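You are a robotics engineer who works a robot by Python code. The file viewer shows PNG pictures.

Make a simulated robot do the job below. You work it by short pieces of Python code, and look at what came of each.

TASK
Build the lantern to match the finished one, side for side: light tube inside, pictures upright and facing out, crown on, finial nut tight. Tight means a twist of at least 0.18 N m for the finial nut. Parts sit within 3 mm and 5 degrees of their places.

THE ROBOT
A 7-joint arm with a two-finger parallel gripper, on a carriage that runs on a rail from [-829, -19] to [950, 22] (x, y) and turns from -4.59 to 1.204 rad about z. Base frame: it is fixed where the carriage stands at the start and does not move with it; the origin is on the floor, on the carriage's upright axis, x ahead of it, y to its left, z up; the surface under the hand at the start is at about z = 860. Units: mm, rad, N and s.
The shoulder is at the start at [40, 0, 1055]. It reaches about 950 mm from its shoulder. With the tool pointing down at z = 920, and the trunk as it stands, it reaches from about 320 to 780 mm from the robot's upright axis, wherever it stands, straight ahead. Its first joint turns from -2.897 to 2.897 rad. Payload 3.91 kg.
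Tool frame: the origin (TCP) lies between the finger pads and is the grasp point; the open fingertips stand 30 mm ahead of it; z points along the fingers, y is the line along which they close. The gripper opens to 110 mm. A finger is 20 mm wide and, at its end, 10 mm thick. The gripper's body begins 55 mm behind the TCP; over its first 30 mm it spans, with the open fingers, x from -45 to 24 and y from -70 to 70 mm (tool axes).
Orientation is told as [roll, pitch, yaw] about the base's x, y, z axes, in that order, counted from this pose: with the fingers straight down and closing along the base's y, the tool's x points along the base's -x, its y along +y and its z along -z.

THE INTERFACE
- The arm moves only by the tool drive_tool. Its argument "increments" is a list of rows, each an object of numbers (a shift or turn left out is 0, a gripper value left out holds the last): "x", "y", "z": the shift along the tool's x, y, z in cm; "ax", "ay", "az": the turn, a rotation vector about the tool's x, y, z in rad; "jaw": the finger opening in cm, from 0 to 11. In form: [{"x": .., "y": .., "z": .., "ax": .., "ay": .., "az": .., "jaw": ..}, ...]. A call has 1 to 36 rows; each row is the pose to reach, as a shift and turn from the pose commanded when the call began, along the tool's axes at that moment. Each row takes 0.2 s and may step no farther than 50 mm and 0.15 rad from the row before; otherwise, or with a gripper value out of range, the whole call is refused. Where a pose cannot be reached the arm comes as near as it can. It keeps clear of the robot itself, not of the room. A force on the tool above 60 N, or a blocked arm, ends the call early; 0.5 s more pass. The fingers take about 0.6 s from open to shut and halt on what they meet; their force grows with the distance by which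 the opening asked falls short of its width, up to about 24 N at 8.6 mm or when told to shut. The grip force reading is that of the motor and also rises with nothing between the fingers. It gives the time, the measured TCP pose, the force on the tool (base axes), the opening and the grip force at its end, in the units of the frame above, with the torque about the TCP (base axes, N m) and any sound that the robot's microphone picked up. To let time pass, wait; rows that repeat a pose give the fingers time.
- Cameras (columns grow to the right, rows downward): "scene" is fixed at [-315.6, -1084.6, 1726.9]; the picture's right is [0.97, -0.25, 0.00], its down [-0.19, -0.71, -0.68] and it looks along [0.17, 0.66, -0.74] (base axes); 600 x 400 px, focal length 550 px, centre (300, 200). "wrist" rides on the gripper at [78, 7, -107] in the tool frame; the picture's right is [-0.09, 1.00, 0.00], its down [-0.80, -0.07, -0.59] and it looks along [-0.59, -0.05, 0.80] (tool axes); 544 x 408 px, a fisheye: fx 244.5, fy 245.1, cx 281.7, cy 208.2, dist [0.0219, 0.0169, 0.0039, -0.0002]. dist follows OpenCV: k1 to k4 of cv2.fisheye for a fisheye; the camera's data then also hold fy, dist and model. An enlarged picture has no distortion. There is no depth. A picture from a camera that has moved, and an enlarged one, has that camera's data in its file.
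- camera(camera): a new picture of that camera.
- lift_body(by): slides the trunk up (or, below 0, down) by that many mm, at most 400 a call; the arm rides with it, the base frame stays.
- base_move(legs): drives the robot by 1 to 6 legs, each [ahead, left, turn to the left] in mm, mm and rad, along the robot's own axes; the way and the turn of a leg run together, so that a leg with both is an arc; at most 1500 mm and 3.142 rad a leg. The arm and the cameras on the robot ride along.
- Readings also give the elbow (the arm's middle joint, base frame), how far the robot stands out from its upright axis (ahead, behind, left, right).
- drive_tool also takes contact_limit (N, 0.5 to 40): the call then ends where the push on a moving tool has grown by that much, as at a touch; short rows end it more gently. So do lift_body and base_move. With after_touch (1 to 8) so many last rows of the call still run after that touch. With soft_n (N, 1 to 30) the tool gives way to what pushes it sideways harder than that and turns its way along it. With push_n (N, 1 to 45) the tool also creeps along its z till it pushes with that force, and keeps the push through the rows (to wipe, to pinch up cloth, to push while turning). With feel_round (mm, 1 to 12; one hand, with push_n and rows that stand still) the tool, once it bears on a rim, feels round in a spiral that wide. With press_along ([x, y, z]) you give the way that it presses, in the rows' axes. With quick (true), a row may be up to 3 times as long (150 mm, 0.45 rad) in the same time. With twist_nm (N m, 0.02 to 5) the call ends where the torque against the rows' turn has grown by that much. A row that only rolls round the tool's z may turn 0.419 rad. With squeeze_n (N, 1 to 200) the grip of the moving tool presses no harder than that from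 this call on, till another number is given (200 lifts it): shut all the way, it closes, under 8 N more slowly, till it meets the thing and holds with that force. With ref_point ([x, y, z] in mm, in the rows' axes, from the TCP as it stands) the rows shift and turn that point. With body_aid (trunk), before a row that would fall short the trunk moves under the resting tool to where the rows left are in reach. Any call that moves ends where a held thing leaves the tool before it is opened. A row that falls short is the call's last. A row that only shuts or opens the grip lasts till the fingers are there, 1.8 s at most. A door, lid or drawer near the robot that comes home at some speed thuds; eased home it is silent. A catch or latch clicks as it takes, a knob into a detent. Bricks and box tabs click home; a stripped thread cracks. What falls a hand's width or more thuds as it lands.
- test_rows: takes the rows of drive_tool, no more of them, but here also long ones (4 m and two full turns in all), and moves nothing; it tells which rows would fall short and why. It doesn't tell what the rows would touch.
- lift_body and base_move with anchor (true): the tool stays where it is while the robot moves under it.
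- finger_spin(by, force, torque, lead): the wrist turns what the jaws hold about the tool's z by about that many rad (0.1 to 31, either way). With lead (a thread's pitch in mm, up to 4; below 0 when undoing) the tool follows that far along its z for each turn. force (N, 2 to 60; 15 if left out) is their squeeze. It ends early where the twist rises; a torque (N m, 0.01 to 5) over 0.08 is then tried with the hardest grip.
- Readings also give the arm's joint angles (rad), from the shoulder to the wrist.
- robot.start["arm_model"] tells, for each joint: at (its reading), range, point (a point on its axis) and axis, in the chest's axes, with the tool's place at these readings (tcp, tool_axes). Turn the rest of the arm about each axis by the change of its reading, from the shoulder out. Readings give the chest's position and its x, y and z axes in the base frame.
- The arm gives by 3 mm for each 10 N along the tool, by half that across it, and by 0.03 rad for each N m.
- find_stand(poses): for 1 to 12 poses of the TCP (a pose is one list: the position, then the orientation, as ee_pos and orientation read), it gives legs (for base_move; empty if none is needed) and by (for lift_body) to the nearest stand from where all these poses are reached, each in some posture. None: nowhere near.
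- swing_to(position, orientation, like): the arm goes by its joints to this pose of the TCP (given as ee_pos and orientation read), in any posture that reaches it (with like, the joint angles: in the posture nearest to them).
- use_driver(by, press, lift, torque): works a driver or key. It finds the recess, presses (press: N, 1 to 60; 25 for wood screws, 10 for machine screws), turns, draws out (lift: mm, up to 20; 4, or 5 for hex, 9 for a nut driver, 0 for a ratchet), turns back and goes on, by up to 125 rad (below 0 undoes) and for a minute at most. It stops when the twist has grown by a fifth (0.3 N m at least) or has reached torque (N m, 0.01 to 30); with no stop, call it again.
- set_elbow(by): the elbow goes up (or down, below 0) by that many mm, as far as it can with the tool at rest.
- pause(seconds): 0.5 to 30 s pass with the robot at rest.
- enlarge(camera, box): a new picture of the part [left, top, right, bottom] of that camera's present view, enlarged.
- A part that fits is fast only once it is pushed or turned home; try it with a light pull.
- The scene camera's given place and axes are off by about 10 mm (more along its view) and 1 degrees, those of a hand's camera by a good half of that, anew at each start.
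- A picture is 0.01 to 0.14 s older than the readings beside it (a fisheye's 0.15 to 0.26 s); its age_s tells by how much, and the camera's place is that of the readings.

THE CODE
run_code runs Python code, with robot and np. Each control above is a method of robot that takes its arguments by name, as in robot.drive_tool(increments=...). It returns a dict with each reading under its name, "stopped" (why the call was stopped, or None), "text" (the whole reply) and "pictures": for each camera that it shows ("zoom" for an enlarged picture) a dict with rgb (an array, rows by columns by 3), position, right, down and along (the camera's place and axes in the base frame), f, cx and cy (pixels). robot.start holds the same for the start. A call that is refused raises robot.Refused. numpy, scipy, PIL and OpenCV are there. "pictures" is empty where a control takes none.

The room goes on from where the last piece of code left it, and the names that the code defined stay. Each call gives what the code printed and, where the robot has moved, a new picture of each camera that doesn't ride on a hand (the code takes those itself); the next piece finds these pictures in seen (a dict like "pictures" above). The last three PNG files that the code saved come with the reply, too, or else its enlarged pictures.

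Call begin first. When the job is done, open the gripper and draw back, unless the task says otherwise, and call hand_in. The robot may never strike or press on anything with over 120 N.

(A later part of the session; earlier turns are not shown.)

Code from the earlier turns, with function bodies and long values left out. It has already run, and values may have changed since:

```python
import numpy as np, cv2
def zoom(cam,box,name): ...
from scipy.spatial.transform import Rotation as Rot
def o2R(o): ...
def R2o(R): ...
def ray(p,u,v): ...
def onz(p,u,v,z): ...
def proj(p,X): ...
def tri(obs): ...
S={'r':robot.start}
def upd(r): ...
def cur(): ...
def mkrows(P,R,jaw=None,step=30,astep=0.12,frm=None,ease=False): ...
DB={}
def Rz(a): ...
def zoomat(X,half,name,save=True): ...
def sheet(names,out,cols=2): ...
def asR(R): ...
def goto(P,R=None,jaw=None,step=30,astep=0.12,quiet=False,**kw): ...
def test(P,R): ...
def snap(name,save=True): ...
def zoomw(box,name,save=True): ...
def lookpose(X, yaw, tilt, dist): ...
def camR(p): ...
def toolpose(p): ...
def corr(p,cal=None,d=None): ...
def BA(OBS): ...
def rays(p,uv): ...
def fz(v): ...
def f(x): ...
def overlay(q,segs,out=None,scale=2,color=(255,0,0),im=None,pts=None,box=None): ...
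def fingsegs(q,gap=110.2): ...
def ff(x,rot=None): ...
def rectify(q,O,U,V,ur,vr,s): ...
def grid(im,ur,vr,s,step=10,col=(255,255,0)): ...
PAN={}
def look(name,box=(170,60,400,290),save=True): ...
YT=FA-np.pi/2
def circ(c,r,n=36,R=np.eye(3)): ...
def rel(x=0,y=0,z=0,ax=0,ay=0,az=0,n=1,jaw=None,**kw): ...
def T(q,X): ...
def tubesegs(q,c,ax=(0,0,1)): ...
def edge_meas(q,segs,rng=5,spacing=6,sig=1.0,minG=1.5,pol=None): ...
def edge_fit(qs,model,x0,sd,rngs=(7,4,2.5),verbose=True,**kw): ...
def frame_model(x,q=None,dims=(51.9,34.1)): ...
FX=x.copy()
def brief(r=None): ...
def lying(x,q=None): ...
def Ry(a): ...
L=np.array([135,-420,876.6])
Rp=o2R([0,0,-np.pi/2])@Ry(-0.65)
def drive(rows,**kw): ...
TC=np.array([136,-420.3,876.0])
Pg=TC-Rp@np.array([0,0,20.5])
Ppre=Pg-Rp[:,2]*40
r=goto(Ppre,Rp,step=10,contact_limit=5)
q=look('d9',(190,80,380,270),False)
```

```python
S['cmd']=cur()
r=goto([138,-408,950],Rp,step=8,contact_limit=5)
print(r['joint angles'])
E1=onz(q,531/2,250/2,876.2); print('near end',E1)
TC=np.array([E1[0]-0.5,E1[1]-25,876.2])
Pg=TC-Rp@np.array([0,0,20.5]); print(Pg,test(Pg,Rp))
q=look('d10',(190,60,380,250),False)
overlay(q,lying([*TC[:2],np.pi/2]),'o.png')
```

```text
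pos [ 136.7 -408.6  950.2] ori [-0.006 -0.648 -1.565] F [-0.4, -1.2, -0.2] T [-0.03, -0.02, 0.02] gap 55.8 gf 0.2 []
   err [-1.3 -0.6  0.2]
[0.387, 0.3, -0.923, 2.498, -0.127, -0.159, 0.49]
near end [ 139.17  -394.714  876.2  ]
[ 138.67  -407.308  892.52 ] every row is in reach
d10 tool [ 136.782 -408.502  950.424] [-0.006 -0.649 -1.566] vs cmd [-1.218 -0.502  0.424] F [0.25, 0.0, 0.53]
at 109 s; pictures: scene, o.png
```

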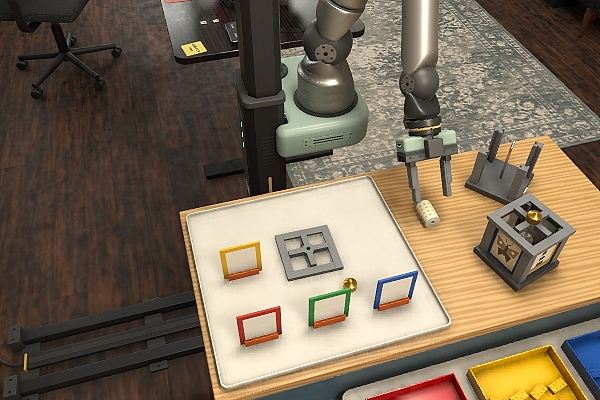

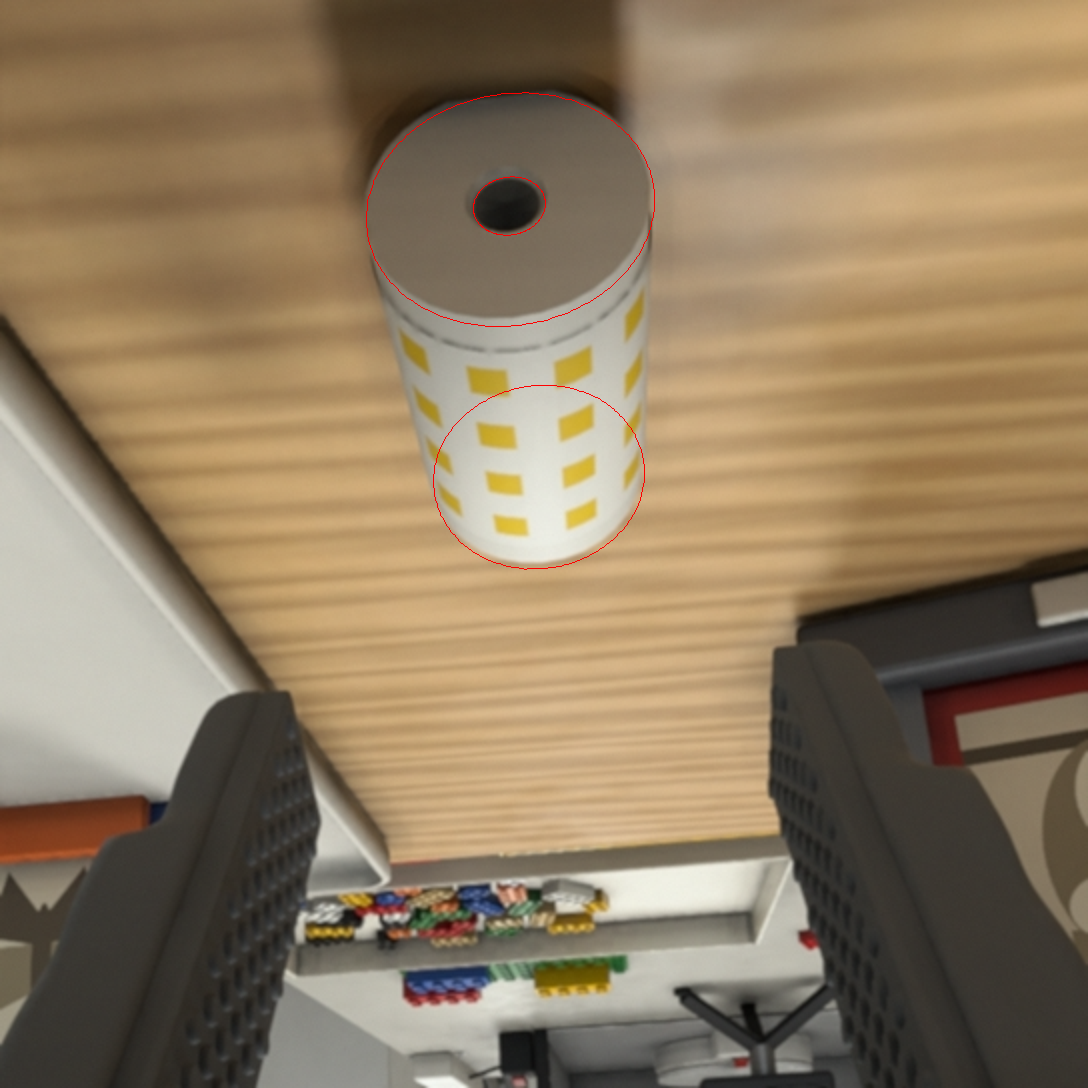

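```python
r=goto(Pg+[0.8,0.8,12],Rp,step=8,contact_limit=4)
r=goto(Pg+[0.8,0.8,0],Rp,step=3,contact_limit=3)
q0=look('d11',(190,110,380,300),False)
print(r['joint angles'])
if not r['stopped'] and abs(q0['tool'][0][2]-Pg[2])<2.5:
    rel(jaw=38); rel(jaw=0,n=2)
    q1=look('d12',(190,110,380,300),False)
    goto(S['cmd'][0]+[0,-10,15],step=5)
    q=look('d13',(190,110,380,300),False)
    sheet(['d11','d12','d13'],'o.png',3)
```

```text
pos [ 138.5 -406.4  906.2] ori [-0.006 -0.648 -1.565] F [0.0, -0.7, 0.6] T [-0.02, -0.02, -0.02] gap 55.8 gf 0.1 []
   err [-0.97   0.108  1.68 ]
pos [ 138.9 -405.7  892.4] ori [-0.006 -0.648 -1.565] F [-0.7, 0.1, 0.6] T [-0.01, 0.0, 0.03] gap 55.8 gf 0.1 []
   err [-0.57   0.808 -0.12 ]
d11 tool [ 139.292 -406.388  892.379] [-0.007 -0.648 -1.565] vs cmd [-0.178  0.119 -0.141] F [-0.11, -0.03, -0.03]
[0.562, 0.482, -0.73, 2.519, -0.147, -0.358, 0.588]
pos [ 138.9 -405.7  892.6] ori [-0.006 -0.648 -1.565] F [1.8, -0.1, 1.1] T [0.02, -0.02, 0.04] gap 37.9 gf 0.1 []
pos [ 138.9 -406.1  892.5] ori [-0.006 -0.648 -1.565] F [0.1, -0.2, -0.1] T [-0.01, 0.0, 0.01] gap 28.9 gf 23.6 []
d12 tool [ 139.517 -407.087  892.03 ] [-0.007 -0.648 -1.565] vs cmd [ 0.047 -0.58  -0.489] F [-0.17, -0.4, -0.1]
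pos [ 137.6 -415.2  908.4] ori [-0.006 -0.648 -1.565] F [0.2, -0.5, -0.4] T [0.0, 0.01, 0.01] gap 28.9 gf 23.8 []
   err [-1.87   1.308  0.88 ]
d13 tool [ 138.33  -416.002  907.917] [-0.007 -0.649 -1.564] vs cmd [-1.14   0.506  0.398] F [0.23, 0.06, -0.67]
at 117 s; pictures: scene, o.png
```

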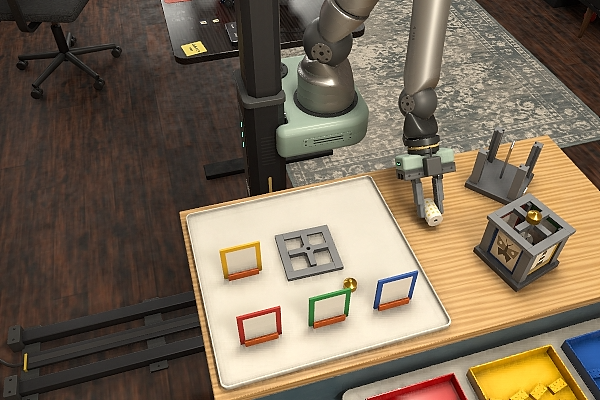

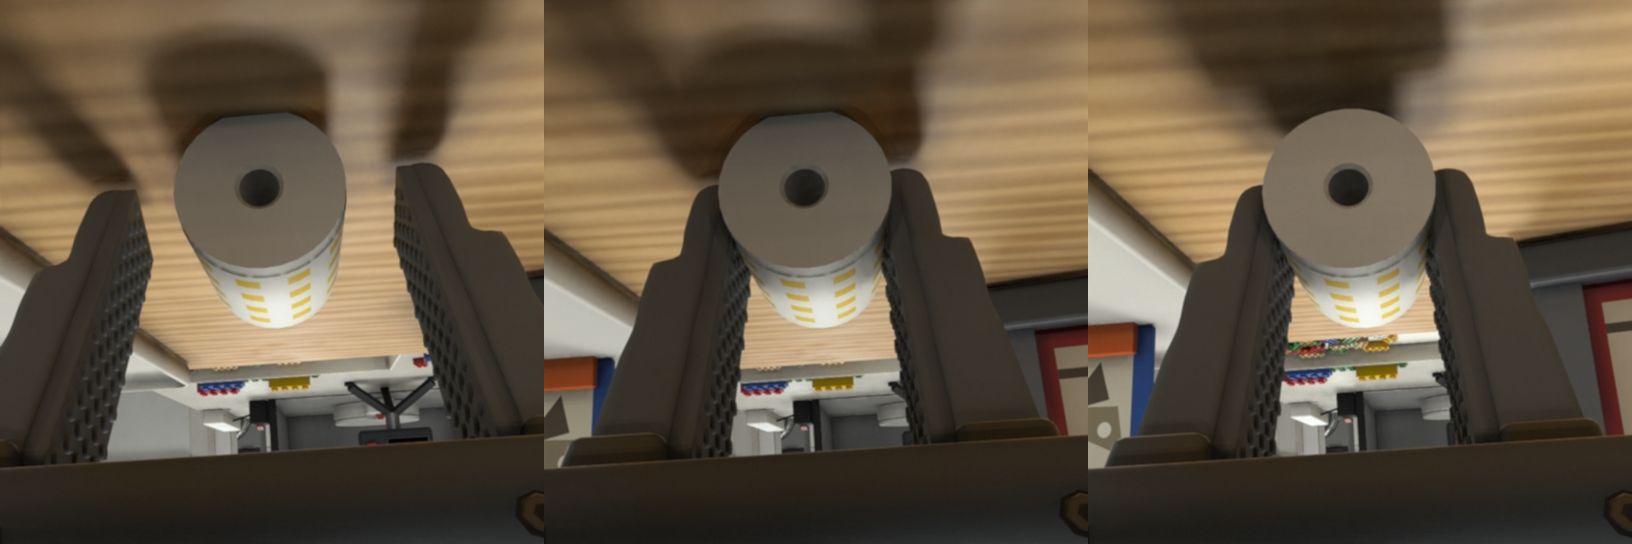

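```python
t,R=q1['tool']
def fit_cyl(q,c0,ax0):
    def model(x,q):
        R=q['tool'][1]; a=Rot.from_rotvec([x[3],x[4],0]).as_matrix()@ax0
        b=np.cross([0,1,0],a); b/=np.linalg.norm(b); Rr=R@np.stack([b,np.cross(a,b),a],1)
        near=circ(T(q,x[:3]-25*a),15.8,R=Rr,n=36); far=circ(T(q,x[:3]+25*a),15.8,R=Rr,n=36)
        return near,far
    return model
ctube=R.T@(np.array([138.6,-419,875.2])-t); atube=R.T@np.array([0,-1,0.]); print(ctube,atube)
near,far=fit_cyl(q,ctube,atube)(np.r_[ctube,0,0],q)
overlay(q,near+far,'o.png')
R1=o2R([0,0,-2.9]); R2=o2R([0,0,-2.9])@Ry(np.pi/2-0.649)
Lc=np.array([155,-430,925.])
P1=Lc-R1@ctube; P2=Lc-R2@ctube
print(R2@atube,P1,P2,test(P1,R1))
r=goto(P1,R1,step=8,astep=0.07)
print(r['joint angles'],test(P2,R2),test(P2-[0,0,42],R2))
```

```text
[ 0.666 -0.837 20.612] [-0.797 -0.001  0.604]
[-0.001  0.001 -1.   ] [ 154.553 -430.972  945.612] [ 138.864 -434.838  936.927] every row is in reach
pos [ 154.1 -431.5  947. ] ori [-0.005 -0.001 -2.897] F [-0.5, 0.0, -1.0] T [0.02, 0.02, -0.01] gap 28.9 gf 23.6 []
   err [-0.453 -0.528  1.388]
[0.712, 0.485, -0.728, 2.021, 0.443, 0.801, 1.196] every row is in reach every row is in reach
at 122 s; pictures: scene, o.png
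```

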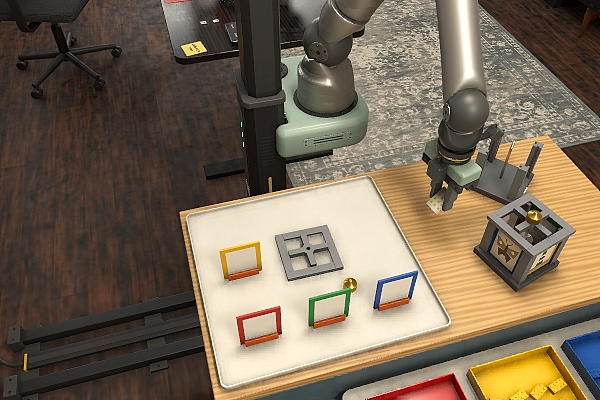

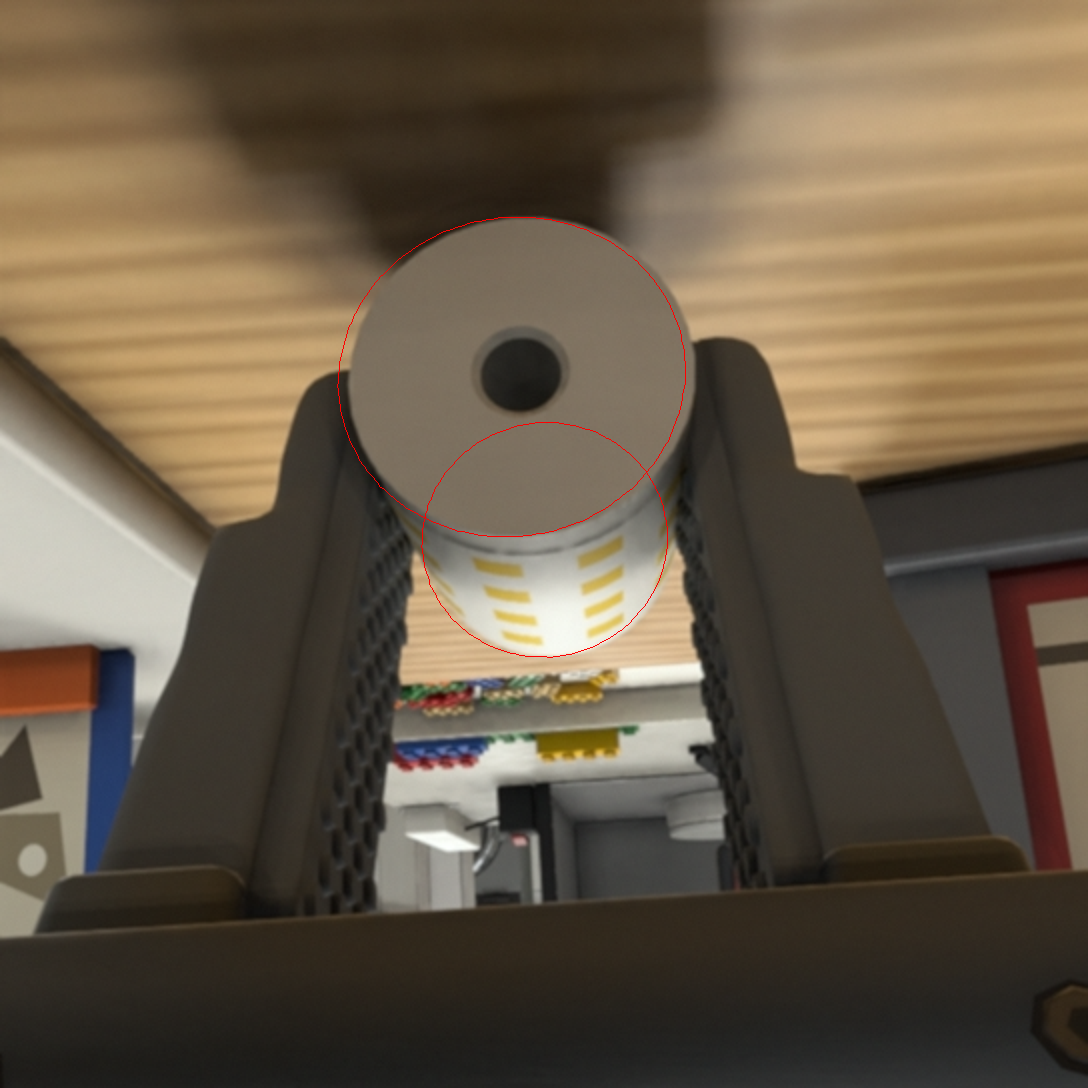

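```python
r=goto(P2,R2,step=8,astep=0.06)
print(r['joint angles'],r['elbow'])
if not r['stopped']:
    q=look('d14',(190,110,380,300),False)
    r=goto(P2-[0,0,28],R2,step=7,contact_limit=4)
    if not r['stopped']: r=goto(P2-[0,0,44],R2,step=1.5,contact_limit=2.5)
    q=look('d15',(190,110,380,300),False)
    print('tube centre',T(q,ctube),q['tool'][1]@atube)
    z=zoom('scene',[380,160,500,240],'z1.png')
    sheet(['d13','d14','d15'],'o.png',3)
```

```text
pos [ 136.6 -435.6  936.4] ori [-0.003  0.913 -2.901] F [-0.4, -0.5, -0.6] T [0.01, 0.0, 0.01] gap 28.9 gf 24.0 []
   err [-2.264 -0.762 -0.527]
[1.388, 0.651, -0.386, 1.948, 1.065, 1.372, 0.466] [70.9, -259.9, 1338.0]
d14 tool [ 137.45  -435.483  937.323] [-0.001  0.912 -2.898] vs cmd [-1.414 -0.645  0.396] F [-0.12, -0.19, -0.63]
pos [ 137.9 -434.7  908.3] ori [-0.002  0.912 -2.899] F [0.0, -0.3, -0.4] T [-0.02, 0.0, 0.01] gap 28.9 gf 23.8 []
   err [-0.964  0.138 -0.627]
pos [ 137.2 -435.4  899.7] ori [-0.001  0.919 -2.899] F [-0.6, -0.3, -0.3] T [0.01, -0.01, 0.0] gap 28.9 gf 23.7 ["stopped in row 9: the force on the tool changed by as much as was asked; the commanded pose now lies on the row's line, as far along as the tool got"]
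   err [-1.664 -0.562  0.   ]
d15 tool [ 137.481 -435.129  900.235] [-0.001  0.918 -2.898] vs cmd [-1.383 -0.292  0.535] F [0.14, 0.0, -0.02]
tube centre [ 153.564 -430.255  888.252] [-0.005  0.001 -1.   ]
at 130 s; pictures: scene, z1.png, o.png
```

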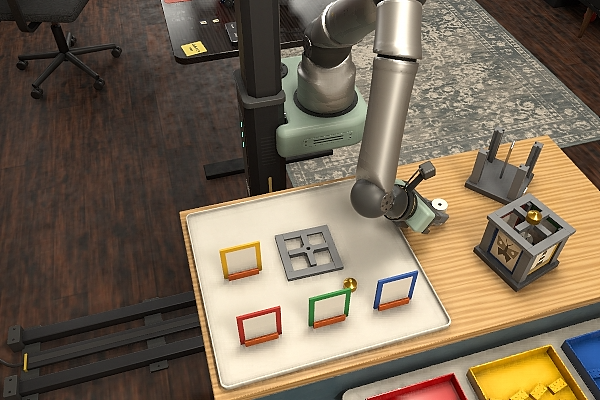

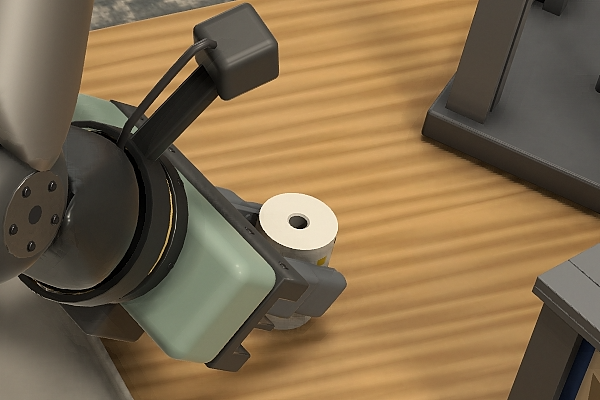

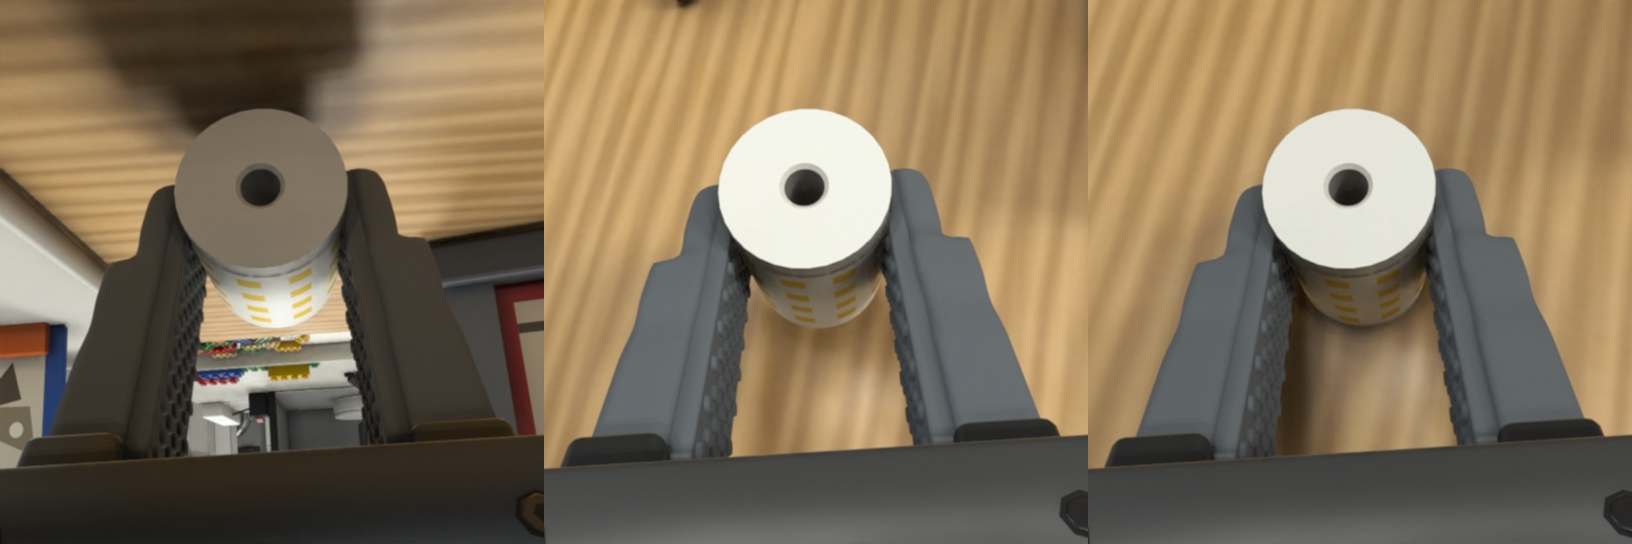

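```python
for j in(27,33,50): rel(jaw=j)
q=look('d16',(190,110,380,300),False)
t,R=q['tool']
r=rel(z=-45,n=5,contact_limit=4)
goto(S['cmd'][0]+[0,0,50],step=12)
YU=-2.898+np.pi/2
print(test([153.5,-430,970],[0,0,YU]))
r=goto([153.5,-430,975],[0,0,YU],step=12,astep=0.1)
print(r['joint angles'])
q=look('d17',(190,80,380,270),False)
TU2=np.array([153.6,-429.5,910.8])
b=overlay(q,circ(TU2,15.8)+circ(TU2,4)+circ(TU2-[0,0,50],15.8))
sheet([DB['d16']['rgb'],np.array(b)[200:744,272:816]],'o.png')
```

```text
pos [ 137.3 -433.9  899.2] ori [-0.001  0.919 -2.899] F [0.1, -1.3, -0.6] T [-0.05, -0.02, -0.01] gap 29.3 gf 5.8 []
pos [ 137.3 -433.9  899.2] ori [-0.001  0.919 -2.899] F [0.0, 1.2, 0.4] T [0.01, 0.01, 0.03] gap 33.4 gf 0.1 []
pos [ 137.3 -433.9  899.2] ori [-0.001  0.919 -2.899] F [-0.1, 0.0, 0.8] T [0.01, -0.01, 0.01] gap 50.5 gf 0.1 []
d16 tool [ 137.632 -434.129  899.935] [-0.001  0.918 -2.898] vs cmd [-1.233  0.708  0.235] F [0.02, 0.3, 0.35]
pos [ 102.6 -444.   927.4] ori [-0.001  0.919 -2.899] F [-0.3, -0.1, 0.9] T [-0.01, 0.01, 0.0] gap 50.5 gf 0.0 []
pos [ 102.  -444.   976.1] ori [-0.002  0.917 -2.898] F [0.1, -0.1, 1.4] T [0.0, 0.01, -0.01] gap 50.5 gf 0.1 []
   err [-2.055 -0.585 -0.798]
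every row is in reach
pos [ 152.2 -428.6  973.4] ori [-0.008 -0.002 -1.328] F [-0.3, 0.1, -0.1] T [-0.01, -0.01, -0.03] gap 50.5 gf 0.1 []
   err [-1.3  1.4 -1.6]
[0.984, 0.349, -0.384, 2.014, 0.168, 0.808, -0.134]
d17 tool [ 152.862 -429.155  974.451] [-0.007 -0.001 -1.329] vs cmd [-0.638  0.845 -0.549] F [0.27, 0.37, -0.34]
at 141 s; pictures: scene, o.png
```

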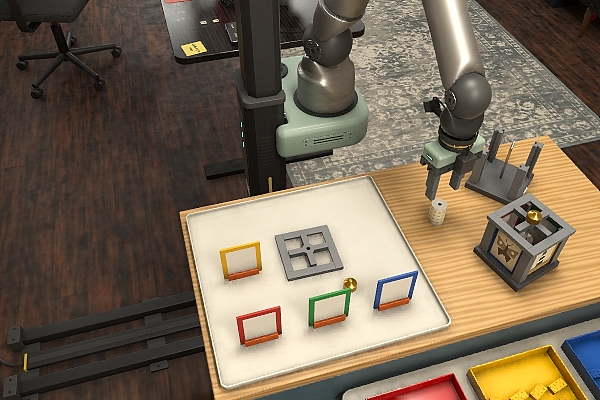

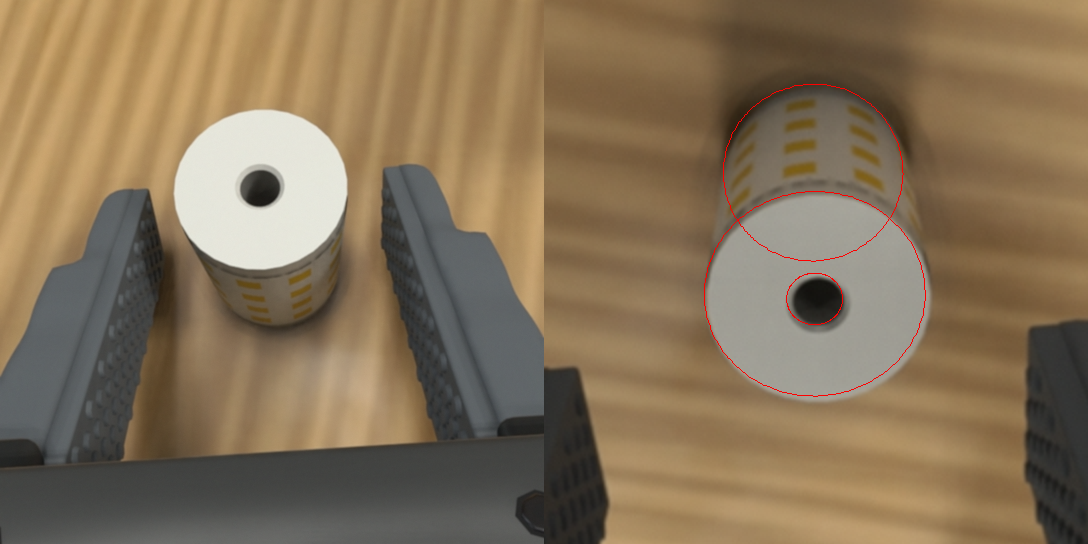

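```python
TU2=np.array([154.2,-429.9,911.0])
r=goto([154.6,-430.6,922],o2R([0.005,0,YU]),step=8,contact_limit=4)
q=look('e0',(190,110,380,300),False)
print(q['tool'][1].T@(TU2-q['tool'][0]))
if not r['stopped']:
    rel(jaw=36); rel(jaw=0,n=2)
    q1=look('e1',(190,110,380,300),False)
    rel(z=-6,n=2)
    drive([dict(x=x,y=y) for x,y in[(1.5,0),(0,0),(-1.5,0),(0,0),(0,1.5),(0,0),(0,-1.5),(0,0)]]); brief()
    robot.pause(seconds=3)
    q2=look('e2',(190,110,380,300),False)
    ims=[np.array(overlay(k,tubesegs(k,(0,0,10.5))))[100:700,270:810] for k in(q,q1,q2)]
    sheet(ims,'o.png',3)
```

```text
pos [ 153.5 -431.4  923.2] ori [-0.008 -0.002 -1.33 ] F [0.2, 0.1, 0.1] T [0.0, 0.06, -0.01] gap 50.5 gf 0.0 []
   err [-1.1 -0.8  1.2]
e0 tool [ 153.573 -431.42   922.712] [-0.007 -0.001 -1.329] vs cmd [-1.027 -0.82   0.712] F [0.09, 0.2, 0.16]
[ 1.342  1.055 11.703]
pos [ 153.8 -431.3  923.4] ori [ 0.001 -0.001 -1.327] F [-0.5, 0.1, 0.2] T [-0.02, -0.01, -0.01] gap 36.3 gf 0.1 []
pos [ 153.6 -431.4  923.3] ori [ 0.001 -0.001 -1.327] F [-0.4, 0.1, 0.0] T [0.01, -0.02, -0.02] gap 29.2 gf 23.9 []
e1 tool [ 153.528 -431.592  923.385] [ 0.001 -0.    -1.327] vs cmd [-1.072 -0.992  1.385] F [0.13, 0.25, 0.27]
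pos [ 154.1 -431.4  927.7] ori [ 0.001 -0.001 -1.327] F [-0.1, 0.6, 0.3] T [0.01, 0.0, 0.01] gap 29.2 gf 24.0 []
pos [ 154.9 -430.9  928.9] ori [ 0.     0.001 -1.327] F [-0.4, -0.6, -0.3] T [-0.02, -0.01, -0.01] gap 29.2 gf 23.7 []
e2 tool [ 154.612 -431.593  928.934] [ 0.001 -0.    -1.328] vs cmd [ 0.041 -0.986  0.934] F [-0.3, -0.28, -0.57]
at 152 s; pictures: scene, o.png
```

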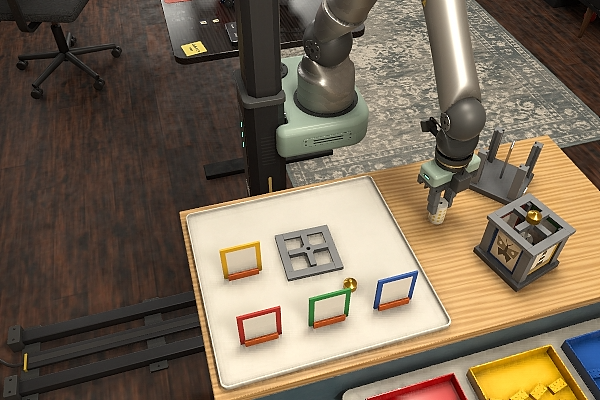

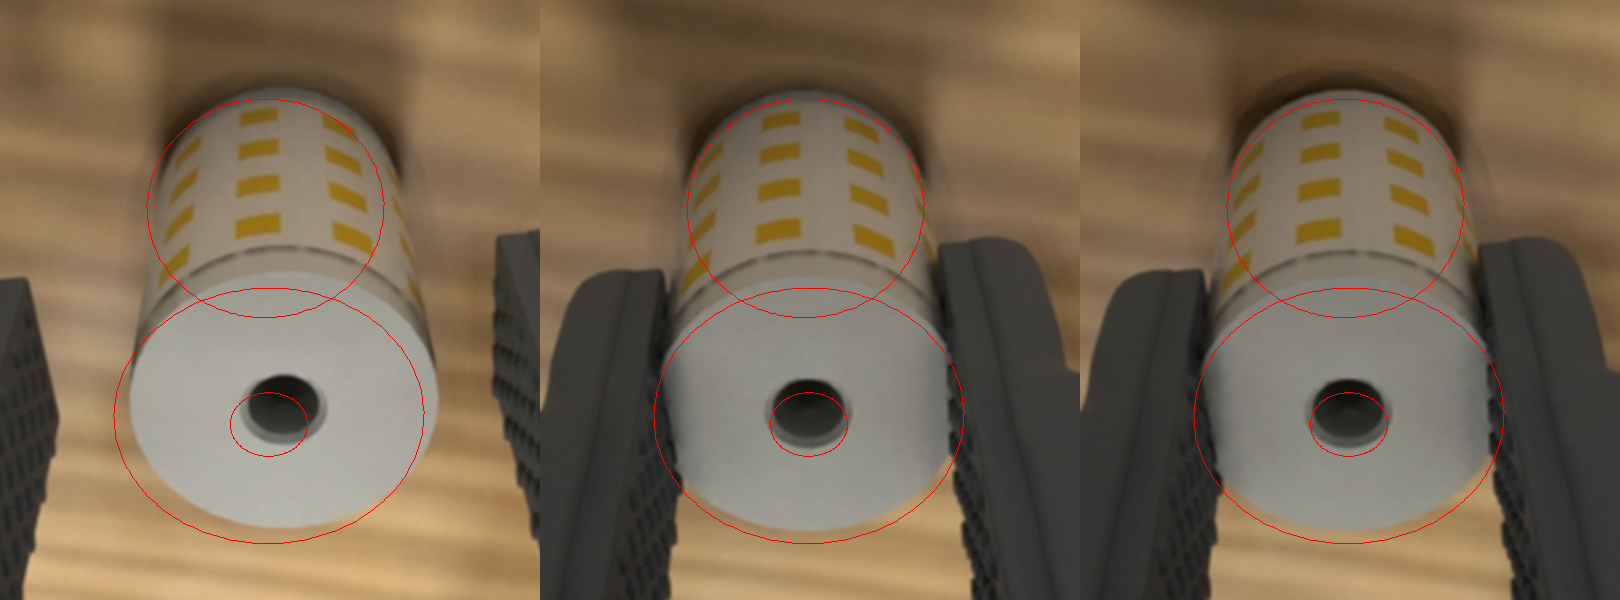

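```python
def ok(r): 
    if r['stopped'] or 'out of reach' in r['text']: raise RuntimeError('stopped: '+str(r['stopped'])+r['text'][:300])
    return r
ok(goto([200,-410,935],[0,0,YT],step=12,astep=0.06))
ok(goto([200,-410,1066],step=14))
ok(goto([FX[0],FX[1],1066],step=12))
ok(goto([FX[0],FX[1],1058],step=4,contact_limit=3))
q=look('e3',(170,30,400,260),False)
x=edge_fit(q,frame_model,FX,[3,3,3,.02,.01,.01])
t,R=q['tool']; print('frame centre in tool',R.T@(x[:3]-t),'rod top',R.T@(x[:3]+[0,0,21.2]-t))
im=overlay(q,frame_model(x)); overlay(q,tubesegs(q,(0.6,0,12.3)),'o.png',im=im,color=(0,255,0))
```

```text
pos [ 198.4 -409.   934.5] ori [-0.003  0.001 -0.879] F [-0.3, -0.1, -0.4] T [0.0, 0.0, -0.04] gap 29.2 gf 23.8 []
   err [-1.6  1.  -0.5]
pos [ 201.1 -409.8 1064.2] ori [-0.003  0.003 -0.881] F [-1.0, 1.0, 1.0] T [-0.01, 0.02, 0.02] gap 29.2 gf 23.9 []
   err [ 1.1  0.2 -1.8]
pos [ 338.8 -366.  1065. ] ori [-0.003  0.001 -0.881] F [-0.4, 0.2, -0.2] T [-0.01, 0.0, -0.01] gap 29.2 gf 23.6 []
   err [ 0.87  0.68 -1.  ]
pos [ 339.5 -366.2 1057.4] ori [-0.003  0.003 -0.881] F [-0.2, 0.0, -1.4] T [-0.03, -0.03, 0.0] gap 29.2 gf 24.2 []
   err [ 1.57  0.48 -0.6 ]
e3 tool [ 339.144 -366.564 1057.397] [-0.003  0.002 -0.881] vs cmd [ 1.214  0.116 -0.603] F [0.31, -0.66, -0.12]
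  fit [ 338.278 -366.093  967.074    0.687   52.049   34.178] n 33 rms 0.45
frame centre in tool [ 0.692 -0.06  90.326] rod top [ 0.744 -0.132 69.126]
at 160 s; pictures: scene, o.png
```

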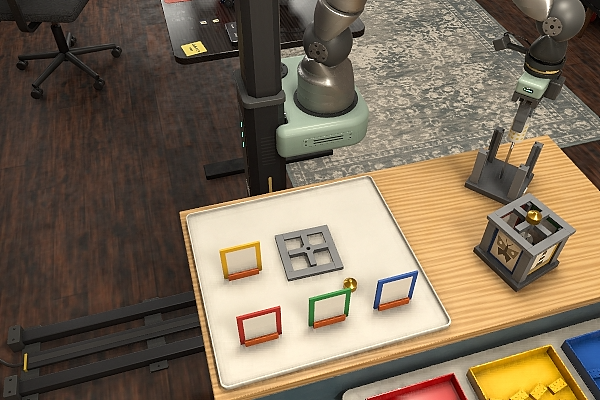

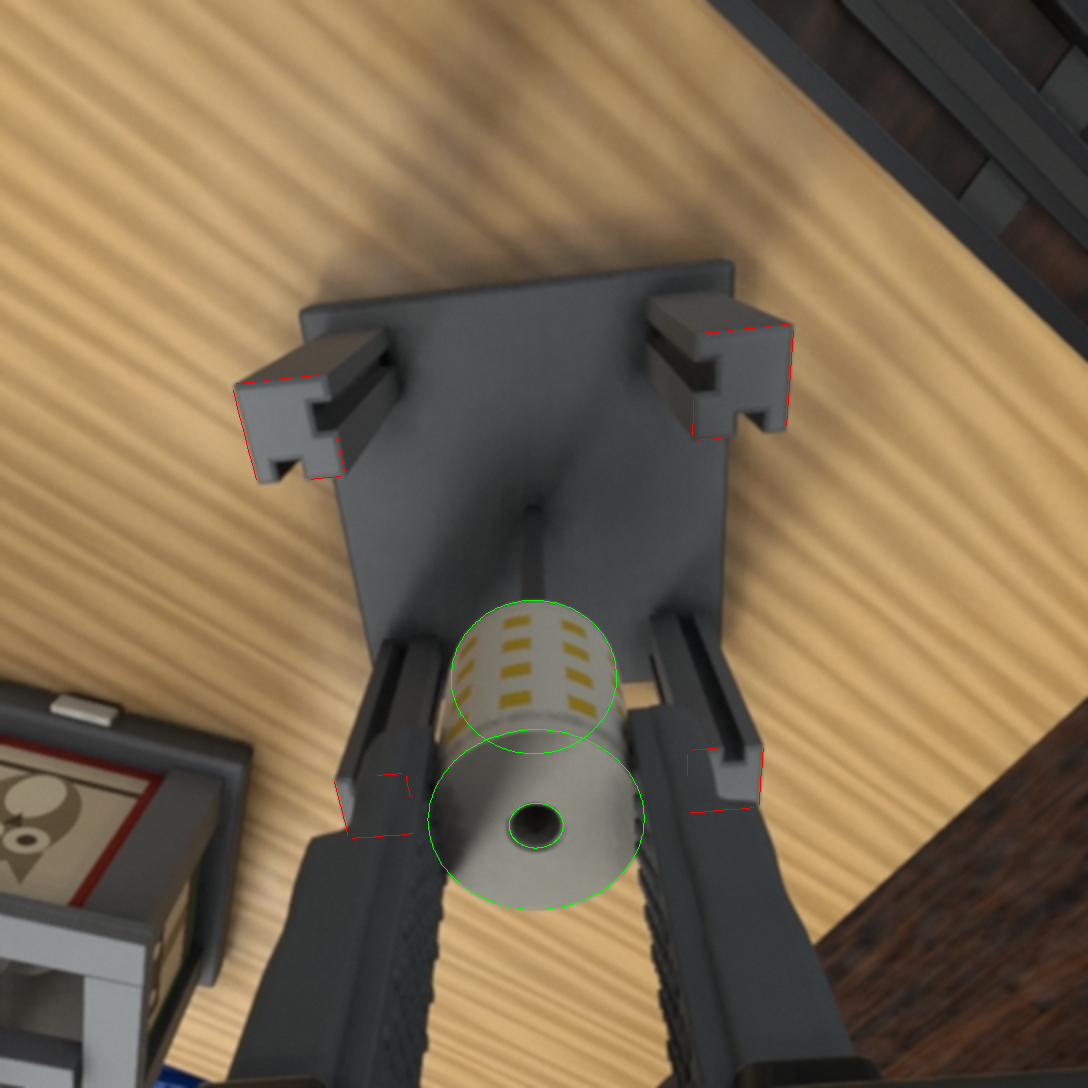

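```python
r=goto(S['cmd'][0]-[0,0,22],step=1.5,contact_limit=3)
q=look('e4',(170,30,400,260),False)
x=edge_fit(q,frame_model,FX,[3,3,3,.02,.01,.01])
t,R=q['tool']; print('rod top in tool',R.T@(x[:3]+[0,0,21.2]-t))
im=overlay(q,frame_model(x)); overlay(q,tubesegs(q,(0.6,0,12.3)),'o.png',im=im,color=(0,255,0))
```

```text
pos [ 338.  -365.4 1036.6] ori [-0.003  0.003 -0.881] F [0.1, 0.3, -0.1] T [0.0, 0.01, 0.01] gap 29.2 gf 24.2 []
   err [0.07 1.28 0.6 ]
e4 tool [ 337.736 -366.493 1036.412] [-0.004  0.002 -0.881] vs cmd [-0.194  0.186  0.412] F [-0.13, -0.04, 0.16]
  fit [ 338.853 -366.109  968.055    0.697   52.049   34.178] n 39 rms 0.61
rod top in tool [-0.514  1.278 47.152]
at 164 s; pictures: scene, o.png
```

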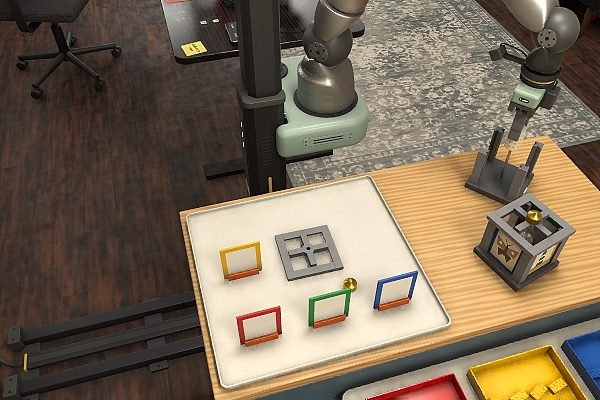

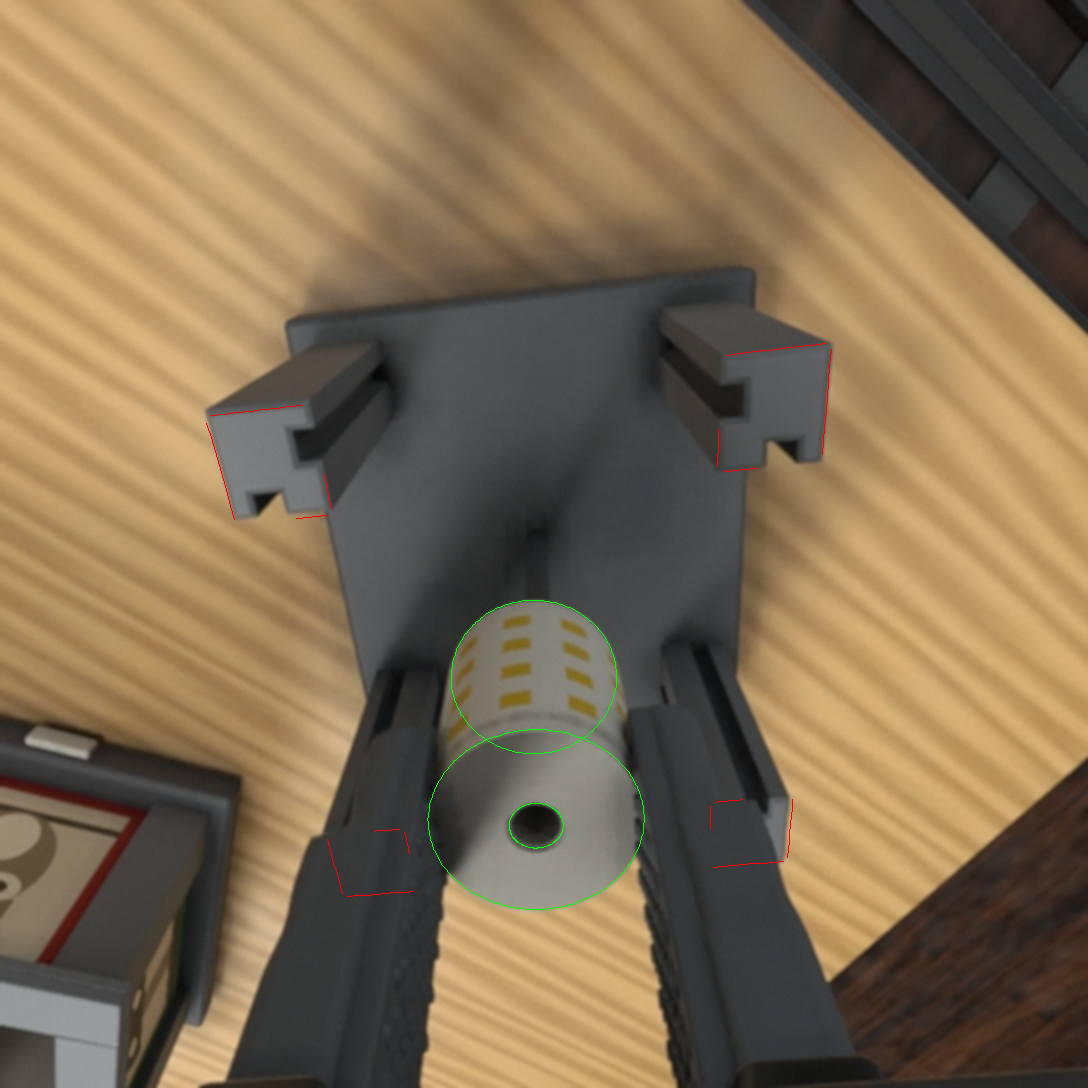

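```python
r=goto([FX[0]+0.2,FX[1],990],step=4,contact_limit=4)
if not r['stopped']: r=goto([FX[0]+0.2,FX[1],948],step=4,contact_limit=4)
if not r['stopped']: r=goto([FX[0]+0.2,FX[1],934],step=1.2,contact_limit=3)
q=look('e5',(120,20,440,340),False)
im=overlay(q,frame_model(FX)); overlay(q,tubesegs(q,(0.6,0,12.3)),'o.png',im=im,color=(0,255,0))
z=zoom('scene',[440,115,575,205],'z1.png')
```

```text
pos [ 338.2 -365.5  988. ] ori [-0.003  0.001 -0.881] F [-0.1, 0.0, -0.8] T [0.02, -0.02, -0.02] gap 29.2 gf 24.6 []
   err [ 0.07  1.18 -2.  ]
pos [ 337.5 -367.4  947.3] ori [-0.003  0.001 -0.881] F [1.0, 0.3, 0.2] T [0.02, -0.03, 0.0] gap 29.2 gf 24.1 []
   err [-0.63 -0.72 -0.7 ]
pos [ 338.3 -365.6  940.4] ori [-0.003  0.001 -0.881] F [0.5, 0.3, -0.5] T [0.01, 0.0, 0.0] gap 29.2 gf 24.2 ["stopped in row 8: the force on the tool changed by as much as was asked; the commanded pose now lies on the row's line, as far along as the tool got"]
   err [0.17 1.08 0.  ]
e5 tool [ 337.506 -366.246  940.822] [-0.003  0.002 -0.881] vs cmd [-0.624  0.433  0.422] F [0.39, -0.16, 0.42]
at 172 s; pictures: scene, o.png, z1.png
```

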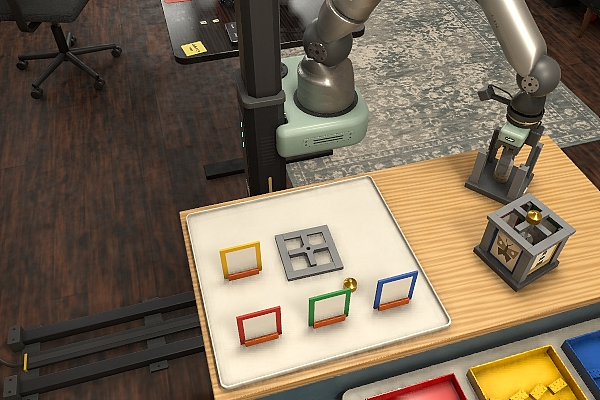

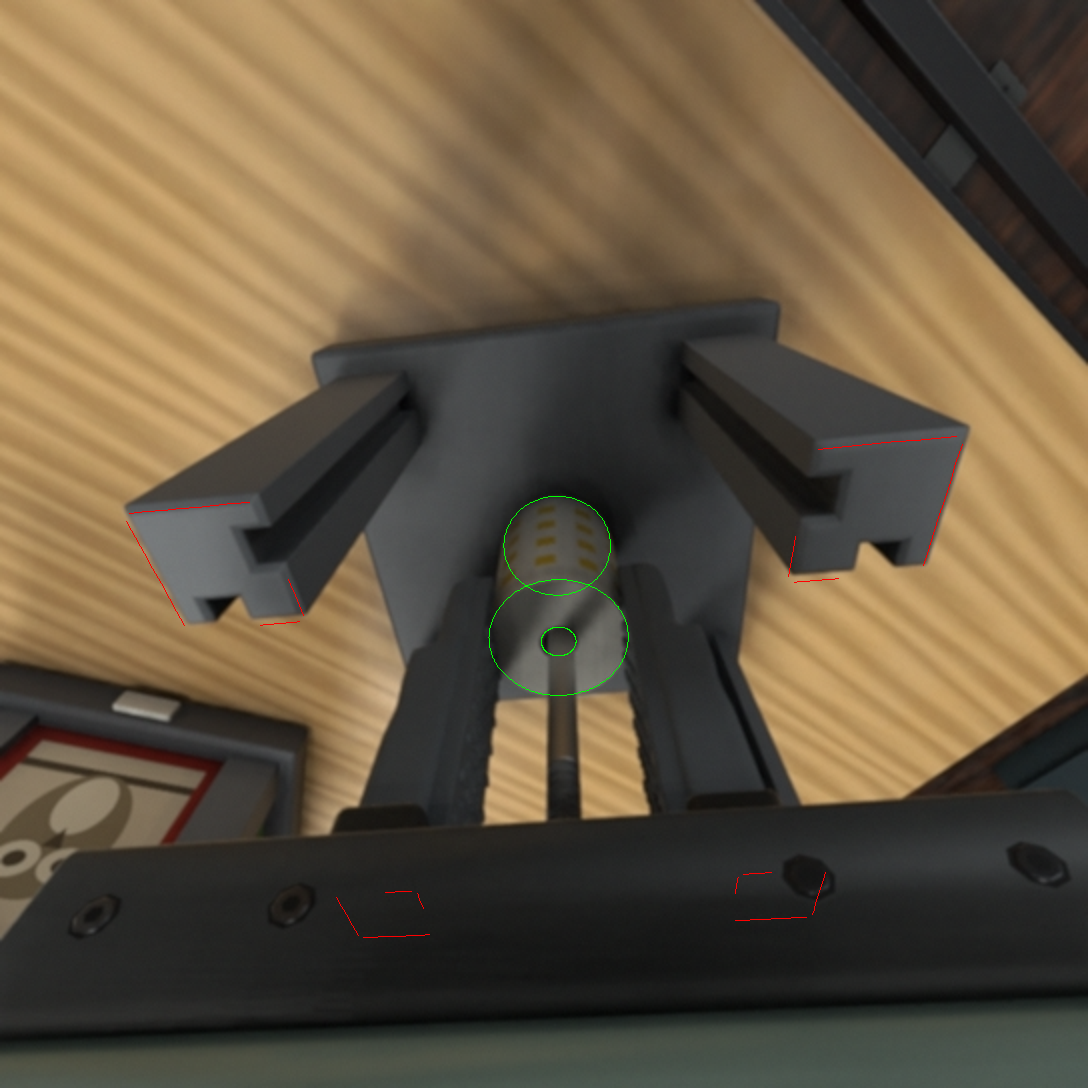

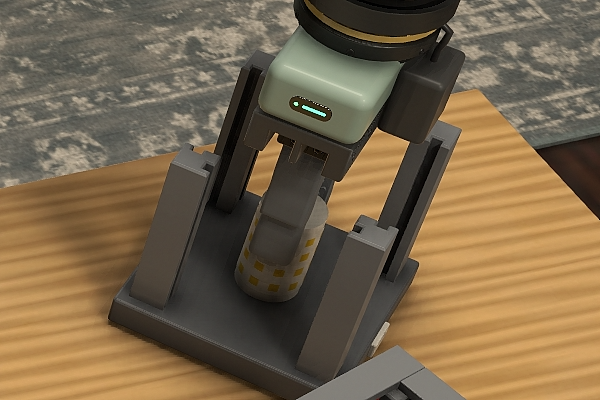

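```python
rel(jaw=27); rel(jaw=42)
ok(goto([FX[0],FX[1],1060],step=10,contact_limit=5))
q=look('e6',(170,30,400,260),False)
x=edge_fit(q,frame_model,FX,[3,3,3,.02,.01,.01])
a=overlay(q,frame_model(x)+circ([FX[0],FX[1],928.3],16))
ok(goto([100,-480,1060],[0,0,0.03],jaw=30,step=30))
c='red'; px=PAN[c]
ok(goto([px[0],px[1]+50,1030],[0,0,0.03],step=30))
qa=look('r0',(120,40,380,300),False)
ok(goto([px[0],px[1],1000],[0,0,0.03],step=15))
qb=look('r1',(170,50,400,280),False)
def panel_edges(o,R,w,h,th):
    P=lambda a,b,c: o+R@np.array([a*w/2,b*th/2,-c*h])
    return dict(top=[(P(-1,1,0),P(1,1,0)),(P(-1,-1,0),P(1,-1,0)),(P(-1,-1,0),P(-1,1,0)),(P(1,-1,0),P(1,1,0))],
     side=[(P(a,b,0),P(a,b,1)) for a in(-1,1) for b in(-1,1)],bot=[(P(-1,-1,1),P(-1,1,1)),(P(1,-1,1),P(1,1,1)),(P(-1,1,1),P(1,1,1))])
E=panel_edges(np.array([px[0],px[1],952.3]),Rz(px[3]),75.4,88,4)
sg=E['top']+E['side']+E['bot']
a.resize((544,544)).save('a.png'); overlay(qa,sg,'o1.png'); overlay(qb,sg,'o2.png')
```

```text
pos [ 338.3 -365.6  940.4] ori [-0.003  0.001 -0.881] F [-0.1, -0.2, 0.1] T [0.02, 0.03, 0.01] gap 29.3 gf 5.9 []
pos [ 338.3 -365.6  940.4] ori [-0.003  0.001 -0.881] F [0.3, 0.6, 0.2] T [0.02, 0.0, -0.04] gap 42.2 gf 0.1 []
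pos [ 337.8 -367.2 1061. ] ori [-0.003  0.001 -0.881] F [-0.3, 0.1, -0.5] T [0.02, -0.03, -0.02] gap 42.2 gf 0.0 []
   err [-0.13 -0.52  1.  ]
e6 tool [ 337.29  -367.721 1061.1  ] [-0.003  0.001 -0.881] vs cmd [-0.64  -1.041  1.1  ] F [-0.33, 0.22, 0.05]
  fit [ 337.578 -366.531  966.911    0.686   52.048   34.179] n 34 rms 0.75
pos [  98.2 -482.4 1057.8] ori [0.002 0.007 0.031] F [0.8, -0.9, -0.2] T [-0.01, -0.01, -0.03] gap 30.5 gf 0.0 []
   err [-1.8 -2.4 -2.2]
pos [-261.1 -562.9 1033.9] ori [0.001 0.007 0.029] F [0.7, -0.1, -0.2] T [-0.02, 0.02, 0.01] gap 30.5 gf 0.1 []
   err [ 0.269 -0.342  3.9  ]
r0 tool [-260.789 -562.738 1034.522] [0.002 0.009 0.03 ] vs cmd [ 0.58  -0.18   4.522] F [0.18, 0.01, 0.45]
pos [-260.5 -614.  1003.9] ori [0.001 0.008 0.029] F [-0.3, 0.9, 0.0] T [-0.03, 0.04, 0.0] gap 30.5 gf 0.1 []
   err [ 0.869 -1.442  3.9  ]
r1 tool [-260.299 -613.682 1004.104] [-0.     0.009  0.03 ] vs cmd [ 1.07  -1.125  4.104] F [0.2, 0.08, -0.37]
at 187 s; pictures: scene, a.png, o1.png, o2.png
```

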